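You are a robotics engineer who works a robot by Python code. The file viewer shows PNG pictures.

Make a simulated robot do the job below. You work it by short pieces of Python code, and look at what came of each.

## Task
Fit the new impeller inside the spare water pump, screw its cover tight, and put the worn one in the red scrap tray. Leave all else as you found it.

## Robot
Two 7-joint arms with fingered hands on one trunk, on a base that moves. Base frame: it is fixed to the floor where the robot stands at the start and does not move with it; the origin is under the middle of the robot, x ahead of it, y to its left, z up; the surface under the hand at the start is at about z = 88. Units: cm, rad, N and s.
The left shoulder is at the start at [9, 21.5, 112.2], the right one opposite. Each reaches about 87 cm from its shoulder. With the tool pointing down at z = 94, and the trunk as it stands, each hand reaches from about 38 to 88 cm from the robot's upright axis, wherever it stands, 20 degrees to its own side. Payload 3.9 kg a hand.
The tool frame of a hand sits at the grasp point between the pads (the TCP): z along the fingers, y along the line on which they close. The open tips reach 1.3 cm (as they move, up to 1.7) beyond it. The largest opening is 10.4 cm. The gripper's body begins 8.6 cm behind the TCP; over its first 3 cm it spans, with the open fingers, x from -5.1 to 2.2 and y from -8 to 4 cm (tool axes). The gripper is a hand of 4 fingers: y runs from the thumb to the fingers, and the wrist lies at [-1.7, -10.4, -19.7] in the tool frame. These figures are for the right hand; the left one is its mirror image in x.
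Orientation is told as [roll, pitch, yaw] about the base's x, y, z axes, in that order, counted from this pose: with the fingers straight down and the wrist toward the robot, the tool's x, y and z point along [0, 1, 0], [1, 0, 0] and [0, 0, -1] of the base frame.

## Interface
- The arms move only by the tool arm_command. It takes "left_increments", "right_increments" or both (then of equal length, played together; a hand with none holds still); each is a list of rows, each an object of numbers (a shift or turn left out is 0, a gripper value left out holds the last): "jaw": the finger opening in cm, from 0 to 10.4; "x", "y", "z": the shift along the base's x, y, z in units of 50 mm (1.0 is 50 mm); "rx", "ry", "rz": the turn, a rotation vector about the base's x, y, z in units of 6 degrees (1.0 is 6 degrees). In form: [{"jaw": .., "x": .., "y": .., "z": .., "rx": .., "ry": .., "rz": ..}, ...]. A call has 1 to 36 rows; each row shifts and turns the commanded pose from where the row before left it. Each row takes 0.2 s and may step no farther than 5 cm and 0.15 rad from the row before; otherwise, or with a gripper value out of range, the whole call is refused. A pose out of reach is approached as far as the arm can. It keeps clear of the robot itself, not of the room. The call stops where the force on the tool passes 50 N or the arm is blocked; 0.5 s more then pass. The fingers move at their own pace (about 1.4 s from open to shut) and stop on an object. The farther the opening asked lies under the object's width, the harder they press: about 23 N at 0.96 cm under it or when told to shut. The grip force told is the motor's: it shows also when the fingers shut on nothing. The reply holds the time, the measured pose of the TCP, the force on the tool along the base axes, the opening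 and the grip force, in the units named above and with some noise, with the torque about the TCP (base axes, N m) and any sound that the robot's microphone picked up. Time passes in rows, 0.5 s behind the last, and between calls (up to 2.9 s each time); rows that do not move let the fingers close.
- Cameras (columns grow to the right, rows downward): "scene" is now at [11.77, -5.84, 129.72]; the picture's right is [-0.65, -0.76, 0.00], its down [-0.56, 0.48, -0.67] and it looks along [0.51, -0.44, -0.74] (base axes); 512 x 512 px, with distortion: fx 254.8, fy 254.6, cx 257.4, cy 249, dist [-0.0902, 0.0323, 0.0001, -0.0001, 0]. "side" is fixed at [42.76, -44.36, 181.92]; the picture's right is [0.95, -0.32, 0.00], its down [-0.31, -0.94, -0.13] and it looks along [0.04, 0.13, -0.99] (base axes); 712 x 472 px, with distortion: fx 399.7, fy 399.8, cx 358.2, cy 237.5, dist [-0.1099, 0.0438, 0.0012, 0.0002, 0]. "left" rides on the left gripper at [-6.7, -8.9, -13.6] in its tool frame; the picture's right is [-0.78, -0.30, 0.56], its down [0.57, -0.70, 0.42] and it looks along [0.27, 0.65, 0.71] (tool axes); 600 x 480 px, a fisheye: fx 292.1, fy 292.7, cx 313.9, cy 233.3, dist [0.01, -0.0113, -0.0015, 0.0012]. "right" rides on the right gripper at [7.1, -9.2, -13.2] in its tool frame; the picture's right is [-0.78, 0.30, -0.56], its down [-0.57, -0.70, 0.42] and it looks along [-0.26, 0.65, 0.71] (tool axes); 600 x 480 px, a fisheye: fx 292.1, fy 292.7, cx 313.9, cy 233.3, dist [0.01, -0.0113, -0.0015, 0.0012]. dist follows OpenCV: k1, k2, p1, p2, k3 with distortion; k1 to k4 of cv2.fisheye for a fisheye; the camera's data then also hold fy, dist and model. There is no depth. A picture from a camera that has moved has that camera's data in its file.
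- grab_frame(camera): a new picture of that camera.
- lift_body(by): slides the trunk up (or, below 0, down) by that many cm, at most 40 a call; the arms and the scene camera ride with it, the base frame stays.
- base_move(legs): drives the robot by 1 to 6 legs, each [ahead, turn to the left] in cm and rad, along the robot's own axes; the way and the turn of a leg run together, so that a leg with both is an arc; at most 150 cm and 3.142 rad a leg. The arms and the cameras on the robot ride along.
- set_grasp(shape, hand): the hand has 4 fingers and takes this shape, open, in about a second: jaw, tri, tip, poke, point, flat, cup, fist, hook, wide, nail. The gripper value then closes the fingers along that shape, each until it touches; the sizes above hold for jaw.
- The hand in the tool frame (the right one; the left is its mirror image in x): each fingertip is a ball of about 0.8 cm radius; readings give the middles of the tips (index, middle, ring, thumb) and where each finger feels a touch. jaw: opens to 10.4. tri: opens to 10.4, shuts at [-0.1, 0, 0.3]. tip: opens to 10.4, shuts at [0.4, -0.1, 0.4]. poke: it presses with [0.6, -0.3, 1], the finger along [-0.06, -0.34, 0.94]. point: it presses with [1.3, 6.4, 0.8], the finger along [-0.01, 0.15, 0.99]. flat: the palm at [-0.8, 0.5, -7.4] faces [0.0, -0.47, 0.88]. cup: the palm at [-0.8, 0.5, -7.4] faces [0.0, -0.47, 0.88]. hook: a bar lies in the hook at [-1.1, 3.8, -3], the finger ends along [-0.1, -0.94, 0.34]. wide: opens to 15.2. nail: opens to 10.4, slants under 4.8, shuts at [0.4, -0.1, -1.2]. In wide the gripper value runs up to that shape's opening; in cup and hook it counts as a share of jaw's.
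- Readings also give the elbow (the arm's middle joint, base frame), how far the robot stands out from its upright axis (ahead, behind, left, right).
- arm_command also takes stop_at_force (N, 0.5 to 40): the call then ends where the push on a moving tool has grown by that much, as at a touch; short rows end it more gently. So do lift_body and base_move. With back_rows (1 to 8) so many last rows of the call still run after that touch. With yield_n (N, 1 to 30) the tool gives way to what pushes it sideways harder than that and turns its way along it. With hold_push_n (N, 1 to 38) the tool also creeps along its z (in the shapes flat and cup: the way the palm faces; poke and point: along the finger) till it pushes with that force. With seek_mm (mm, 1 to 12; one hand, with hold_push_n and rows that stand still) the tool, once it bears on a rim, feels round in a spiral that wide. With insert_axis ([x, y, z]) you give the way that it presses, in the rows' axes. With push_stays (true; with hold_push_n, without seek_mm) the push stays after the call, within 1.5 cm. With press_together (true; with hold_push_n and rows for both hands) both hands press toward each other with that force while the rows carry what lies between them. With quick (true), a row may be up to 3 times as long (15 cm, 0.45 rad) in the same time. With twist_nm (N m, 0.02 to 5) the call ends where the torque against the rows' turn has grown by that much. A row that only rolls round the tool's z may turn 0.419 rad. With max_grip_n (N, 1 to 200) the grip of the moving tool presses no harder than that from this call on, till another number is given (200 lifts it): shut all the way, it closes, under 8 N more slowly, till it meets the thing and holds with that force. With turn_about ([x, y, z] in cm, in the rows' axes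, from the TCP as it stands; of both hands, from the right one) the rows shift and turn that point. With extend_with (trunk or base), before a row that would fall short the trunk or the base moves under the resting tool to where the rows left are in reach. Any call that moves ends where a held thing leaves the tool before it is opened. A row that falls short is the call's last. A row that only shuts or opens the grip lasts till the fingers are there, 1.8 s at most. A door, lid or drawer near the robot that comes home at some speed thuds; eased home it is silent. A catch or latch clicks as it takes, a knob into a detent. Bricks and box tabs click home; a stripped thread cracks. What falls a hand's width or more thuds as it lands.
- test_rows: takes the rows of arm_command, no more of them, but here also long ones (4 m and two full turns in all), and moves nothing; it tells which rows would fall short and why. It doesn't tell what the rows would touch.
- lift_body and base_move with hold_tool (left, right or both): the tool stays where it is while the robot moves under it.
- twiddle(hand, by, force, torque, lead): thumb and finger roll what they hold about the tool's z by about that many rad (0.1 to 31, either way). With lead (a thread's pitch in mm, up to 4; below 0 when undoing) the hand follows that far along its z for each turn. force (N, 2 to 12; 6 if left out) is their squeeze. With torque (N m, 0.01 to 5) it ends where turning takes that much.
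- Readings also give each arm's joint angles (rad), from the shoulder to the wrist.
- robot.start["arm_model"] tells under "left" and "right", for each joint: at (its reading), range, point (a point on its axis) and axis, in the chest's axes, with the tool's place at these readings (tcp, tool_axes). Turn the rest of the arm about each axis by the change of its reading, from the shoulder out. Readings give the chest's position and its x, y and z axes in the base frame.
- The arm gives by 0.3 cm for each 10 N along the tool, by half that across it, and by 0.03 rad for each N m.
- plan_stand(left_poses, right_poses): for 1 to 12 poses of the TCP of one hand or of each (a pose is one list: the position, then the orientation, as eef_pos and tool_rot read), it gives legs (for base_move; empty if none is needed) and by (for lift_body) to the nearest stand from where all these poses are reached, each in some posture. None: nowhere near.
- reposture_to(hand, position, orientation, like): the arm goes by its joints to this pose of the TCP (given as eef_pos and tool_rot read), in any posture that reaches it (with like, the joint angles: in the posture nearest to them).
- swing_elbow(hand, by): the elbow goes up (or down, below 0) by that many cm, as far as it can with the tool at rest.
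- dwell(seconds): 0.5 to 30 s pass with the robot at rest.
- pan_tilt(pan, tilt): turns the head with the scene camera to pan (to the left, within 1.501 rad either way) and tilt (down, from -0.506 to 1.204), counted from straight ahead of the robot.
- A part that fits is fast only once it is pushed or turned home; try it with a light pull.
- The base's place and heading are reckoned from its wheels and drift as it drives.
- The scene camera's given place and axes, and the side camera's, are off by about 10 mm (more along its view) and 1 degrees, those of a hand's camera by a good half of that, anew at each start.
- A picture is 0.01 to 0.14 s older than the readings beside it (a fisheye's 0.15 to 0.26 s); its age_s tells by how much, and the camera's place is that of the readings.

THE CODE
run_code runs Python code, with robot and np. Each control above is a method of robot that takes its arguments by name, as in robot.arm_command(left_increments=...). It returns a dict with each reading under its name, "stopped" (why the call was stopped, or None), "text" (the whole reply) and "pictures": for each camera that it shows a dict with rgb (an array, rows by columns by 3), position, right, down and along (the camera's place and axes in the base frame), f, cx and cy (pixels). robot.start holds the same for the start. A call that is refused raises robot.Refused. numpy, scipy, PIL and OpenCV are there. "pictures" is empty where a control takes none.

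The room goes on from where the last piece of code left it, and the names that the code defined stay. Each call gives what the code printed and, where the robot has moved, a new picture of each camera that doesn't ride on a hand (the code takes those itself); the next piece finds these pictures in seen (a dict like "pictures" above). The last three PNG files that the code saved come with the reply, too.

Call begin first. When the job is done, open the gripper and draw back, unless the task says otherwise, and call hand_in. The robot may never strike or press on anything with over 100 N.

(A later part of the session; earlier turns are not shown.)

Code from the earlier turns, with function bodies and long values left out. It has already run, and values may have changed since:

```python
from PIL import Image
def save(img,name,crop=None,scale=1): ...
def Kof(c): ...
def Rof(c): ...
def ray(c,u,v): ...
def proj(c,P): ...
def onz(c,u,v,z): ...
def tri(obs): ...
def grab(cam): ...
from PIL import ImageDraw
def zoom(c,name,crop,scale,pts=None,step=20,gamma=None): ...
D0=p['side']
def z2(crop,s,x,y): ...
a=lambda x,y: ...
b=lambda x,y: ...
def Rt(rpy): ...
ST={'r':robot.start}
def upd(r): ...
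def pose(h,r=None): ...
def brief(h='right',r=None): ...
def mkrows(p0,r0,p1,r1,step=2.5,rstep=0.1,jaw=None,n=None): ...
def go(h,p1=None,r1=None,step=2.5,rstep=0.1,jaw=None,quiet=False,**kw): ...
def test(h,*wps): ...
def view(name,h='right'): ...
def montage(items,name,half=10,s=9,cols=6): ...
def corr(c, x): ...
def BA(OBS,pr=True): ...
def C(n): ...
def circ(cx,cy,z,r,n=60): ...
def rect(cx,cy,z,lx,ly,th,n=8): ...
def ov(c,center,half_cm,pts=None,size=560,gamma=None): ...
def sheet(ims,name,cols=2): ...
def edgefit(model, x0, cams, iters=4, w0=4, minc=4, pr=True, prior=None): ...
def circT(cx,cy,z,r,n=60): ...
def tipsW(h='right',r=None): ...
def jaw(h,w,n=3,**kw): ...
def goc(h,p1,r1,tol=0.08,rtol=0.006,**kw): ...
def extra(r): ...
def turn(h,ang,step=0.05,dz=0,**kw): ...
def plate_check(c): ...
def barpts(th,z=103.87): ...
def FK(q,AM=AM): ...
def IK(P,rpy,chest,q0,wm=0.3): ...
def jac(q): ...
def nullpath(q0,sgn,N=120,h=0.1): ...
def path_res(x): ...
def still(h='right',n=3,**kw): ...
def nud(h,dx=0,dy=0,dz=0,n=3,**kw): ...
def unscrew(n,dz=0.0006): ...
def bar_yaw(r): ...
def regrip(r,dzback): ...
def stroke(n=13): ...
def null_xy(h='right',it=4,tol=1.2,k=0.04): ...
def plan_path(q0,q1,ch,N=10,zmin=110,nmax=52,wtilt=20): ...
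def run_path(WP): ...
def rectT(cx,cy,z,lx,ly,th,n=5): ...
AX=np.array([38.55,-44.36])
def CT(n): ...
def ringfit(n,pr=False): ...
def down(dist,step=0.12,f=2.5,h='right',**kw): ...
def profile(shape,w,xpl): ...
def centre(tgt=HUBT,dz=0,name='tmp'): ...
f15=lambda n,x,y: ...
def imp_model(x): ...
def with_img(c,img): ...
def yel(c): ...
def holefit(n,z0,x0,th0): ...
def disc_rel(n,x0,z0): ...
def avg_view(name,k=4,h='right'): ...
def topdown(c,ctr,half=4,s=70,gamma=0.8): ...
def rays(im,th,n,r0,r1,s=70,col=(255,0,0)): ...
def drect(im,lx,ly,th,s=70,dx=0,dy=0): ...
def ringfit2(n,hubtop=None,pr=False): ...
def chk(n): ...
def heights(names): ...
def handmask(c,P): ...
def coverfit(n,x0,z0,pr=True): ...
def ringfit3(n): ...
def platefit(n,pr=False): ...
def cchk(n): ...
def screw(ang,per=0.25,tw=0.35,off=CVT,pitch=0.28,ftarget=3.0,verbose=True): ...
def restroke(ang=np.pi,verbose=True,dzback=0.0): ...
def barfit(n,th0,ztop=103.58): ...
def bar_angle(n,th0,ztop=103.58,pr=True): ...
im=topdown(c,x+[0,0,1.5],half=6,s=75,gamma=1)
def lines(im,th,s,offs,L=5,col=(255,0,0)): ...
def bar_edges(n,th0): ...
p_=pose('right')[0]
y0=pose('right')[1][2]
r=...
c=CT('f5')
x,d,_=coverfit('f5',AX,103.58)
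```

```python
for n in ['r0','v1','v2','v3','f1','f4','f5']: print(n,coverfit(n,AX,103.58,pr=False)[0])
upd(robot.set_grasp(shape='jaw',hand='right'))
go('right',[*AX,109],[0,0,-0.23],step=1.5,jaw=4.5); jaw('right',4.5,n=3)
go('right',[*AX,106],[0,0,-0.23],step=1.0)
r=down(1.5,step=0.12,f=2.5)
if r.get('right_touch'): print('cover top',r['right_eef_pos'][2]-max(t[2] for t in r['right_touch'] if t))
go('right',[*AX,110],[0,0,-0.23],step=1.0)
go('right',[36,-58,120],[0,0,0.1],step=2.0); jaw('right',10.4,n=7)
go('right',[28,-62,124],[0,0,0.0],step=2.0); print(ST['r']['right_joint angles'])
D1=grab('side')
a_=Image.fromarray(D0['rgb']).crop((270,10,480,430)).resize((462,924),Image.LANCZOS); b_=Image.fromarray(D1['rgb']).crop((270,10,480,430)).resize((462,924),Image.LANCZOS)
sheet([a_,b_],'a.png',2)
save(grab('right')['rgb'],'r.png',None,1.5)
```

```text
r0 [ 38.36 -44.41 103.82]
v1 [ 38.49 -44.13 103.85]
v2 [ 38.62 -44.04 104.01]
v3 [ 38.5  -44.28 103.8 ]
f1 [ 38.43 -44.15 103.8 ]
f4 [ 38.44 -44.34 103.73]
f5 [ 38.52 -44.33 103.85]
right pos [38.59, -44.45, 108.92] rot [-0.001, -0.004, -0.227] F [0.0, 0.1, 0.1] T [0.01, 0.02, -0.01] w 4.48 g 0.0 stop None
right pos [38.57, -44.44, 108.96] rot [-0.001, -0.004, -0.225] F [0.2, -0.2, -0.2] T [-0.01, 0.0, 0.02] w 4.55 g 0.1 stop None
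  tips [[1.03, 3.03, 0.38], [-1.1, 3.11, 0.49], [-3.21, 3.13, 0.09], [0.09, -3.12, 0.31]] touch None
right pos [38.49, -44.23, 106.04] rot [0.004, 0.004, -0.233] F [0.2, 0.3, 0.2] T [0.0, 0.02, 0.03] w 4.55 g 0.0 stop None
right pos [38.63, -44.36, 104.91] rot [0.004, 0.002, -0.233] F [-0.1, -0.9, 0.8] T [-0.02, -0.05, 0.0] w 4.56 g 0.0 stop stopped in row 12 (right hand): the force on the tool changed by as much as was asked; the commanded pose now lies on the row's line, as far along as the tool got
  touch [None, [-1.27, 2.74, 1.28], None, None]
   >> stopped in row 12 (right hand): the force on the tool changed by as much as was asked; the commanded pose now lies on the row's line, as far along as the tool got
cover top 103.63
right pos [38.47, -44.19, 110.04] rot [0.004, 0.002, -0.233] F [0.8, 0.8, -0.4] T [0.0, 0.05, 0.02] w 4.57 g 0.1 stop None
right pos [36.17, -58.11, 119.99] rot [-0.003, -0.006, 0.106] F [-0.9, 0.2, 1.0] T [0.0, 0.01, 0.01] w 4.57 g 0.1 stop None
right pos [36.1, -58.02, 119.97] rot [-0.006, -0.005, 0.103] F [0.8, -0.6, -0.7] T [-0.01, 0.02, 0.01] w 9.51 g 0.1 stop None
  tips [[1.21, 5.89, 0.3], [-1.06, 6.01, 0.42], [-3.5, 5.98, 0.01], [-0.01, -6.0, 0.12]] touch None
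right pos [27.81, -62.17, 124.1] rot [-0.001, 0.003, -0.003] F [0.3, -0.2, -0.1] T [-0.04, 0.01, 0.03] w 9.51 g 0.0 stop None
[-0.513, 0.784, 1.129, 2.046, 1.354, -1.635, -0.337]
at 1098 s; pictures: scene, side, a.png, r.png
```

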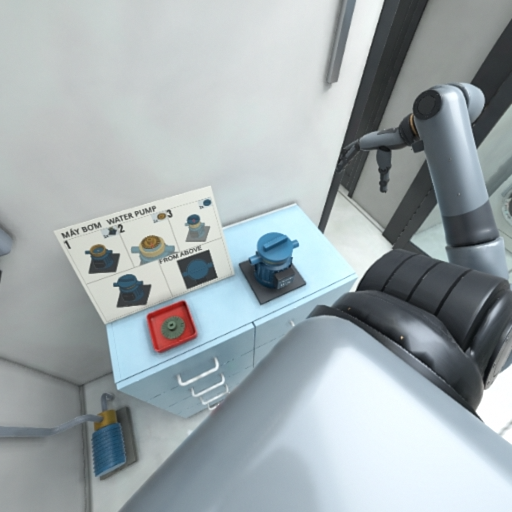

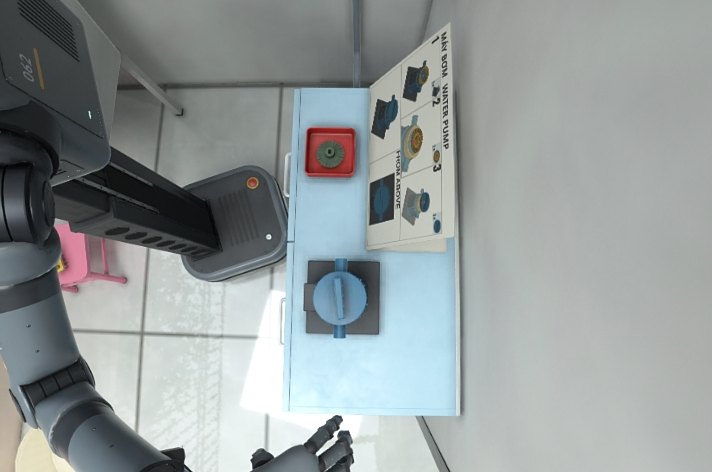

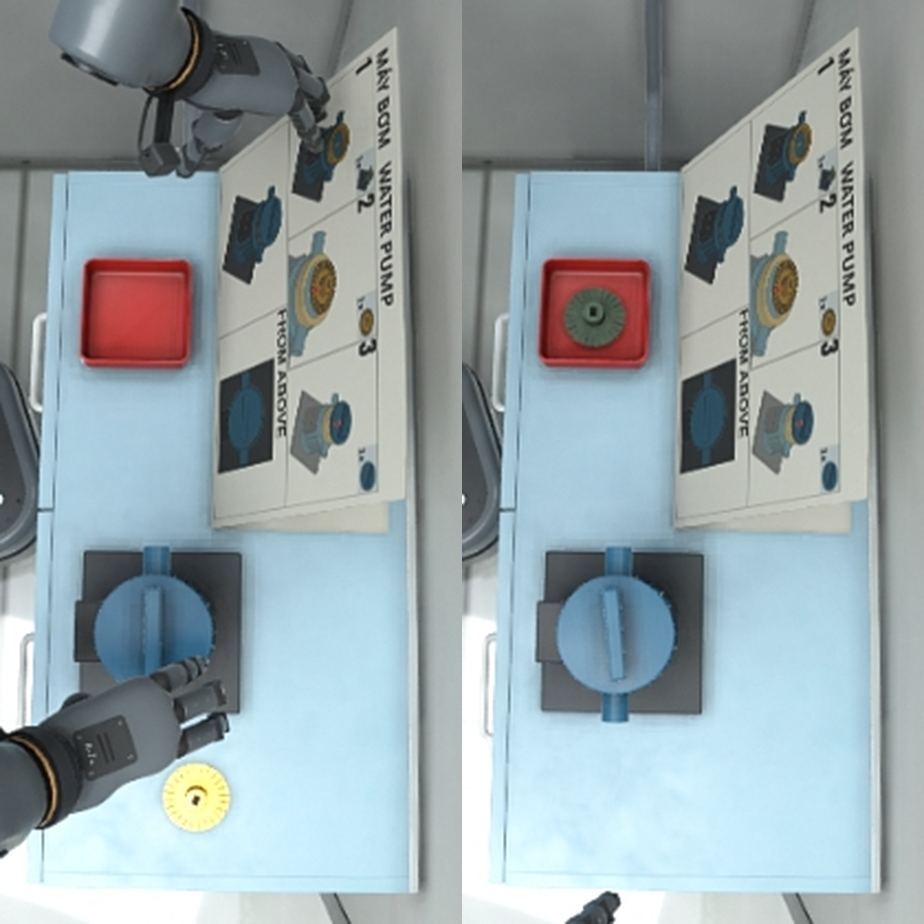

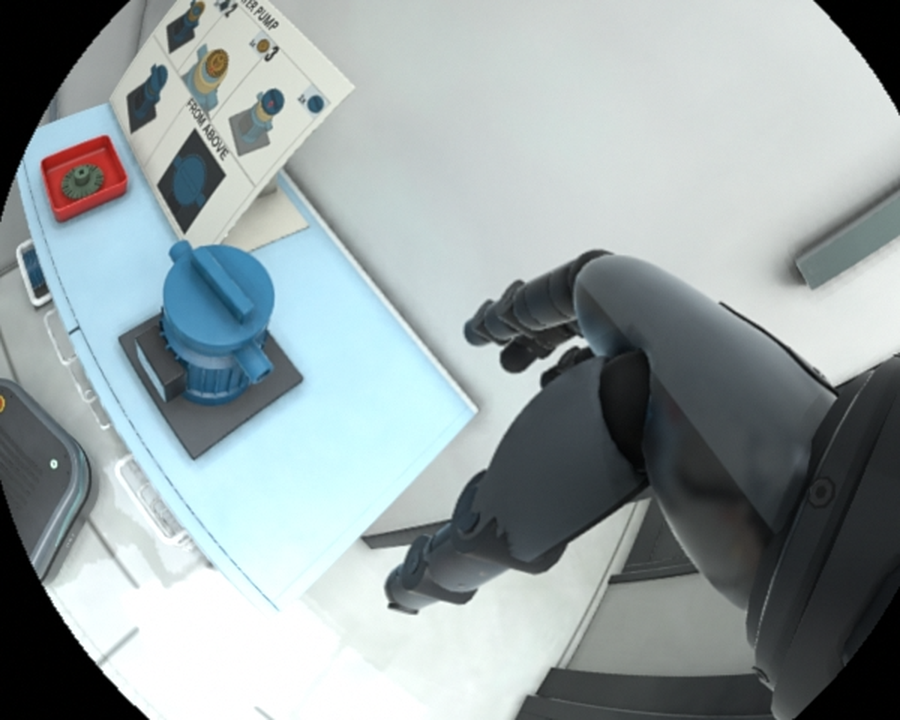

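Request:
hand_in()

```text
Handed in.
```

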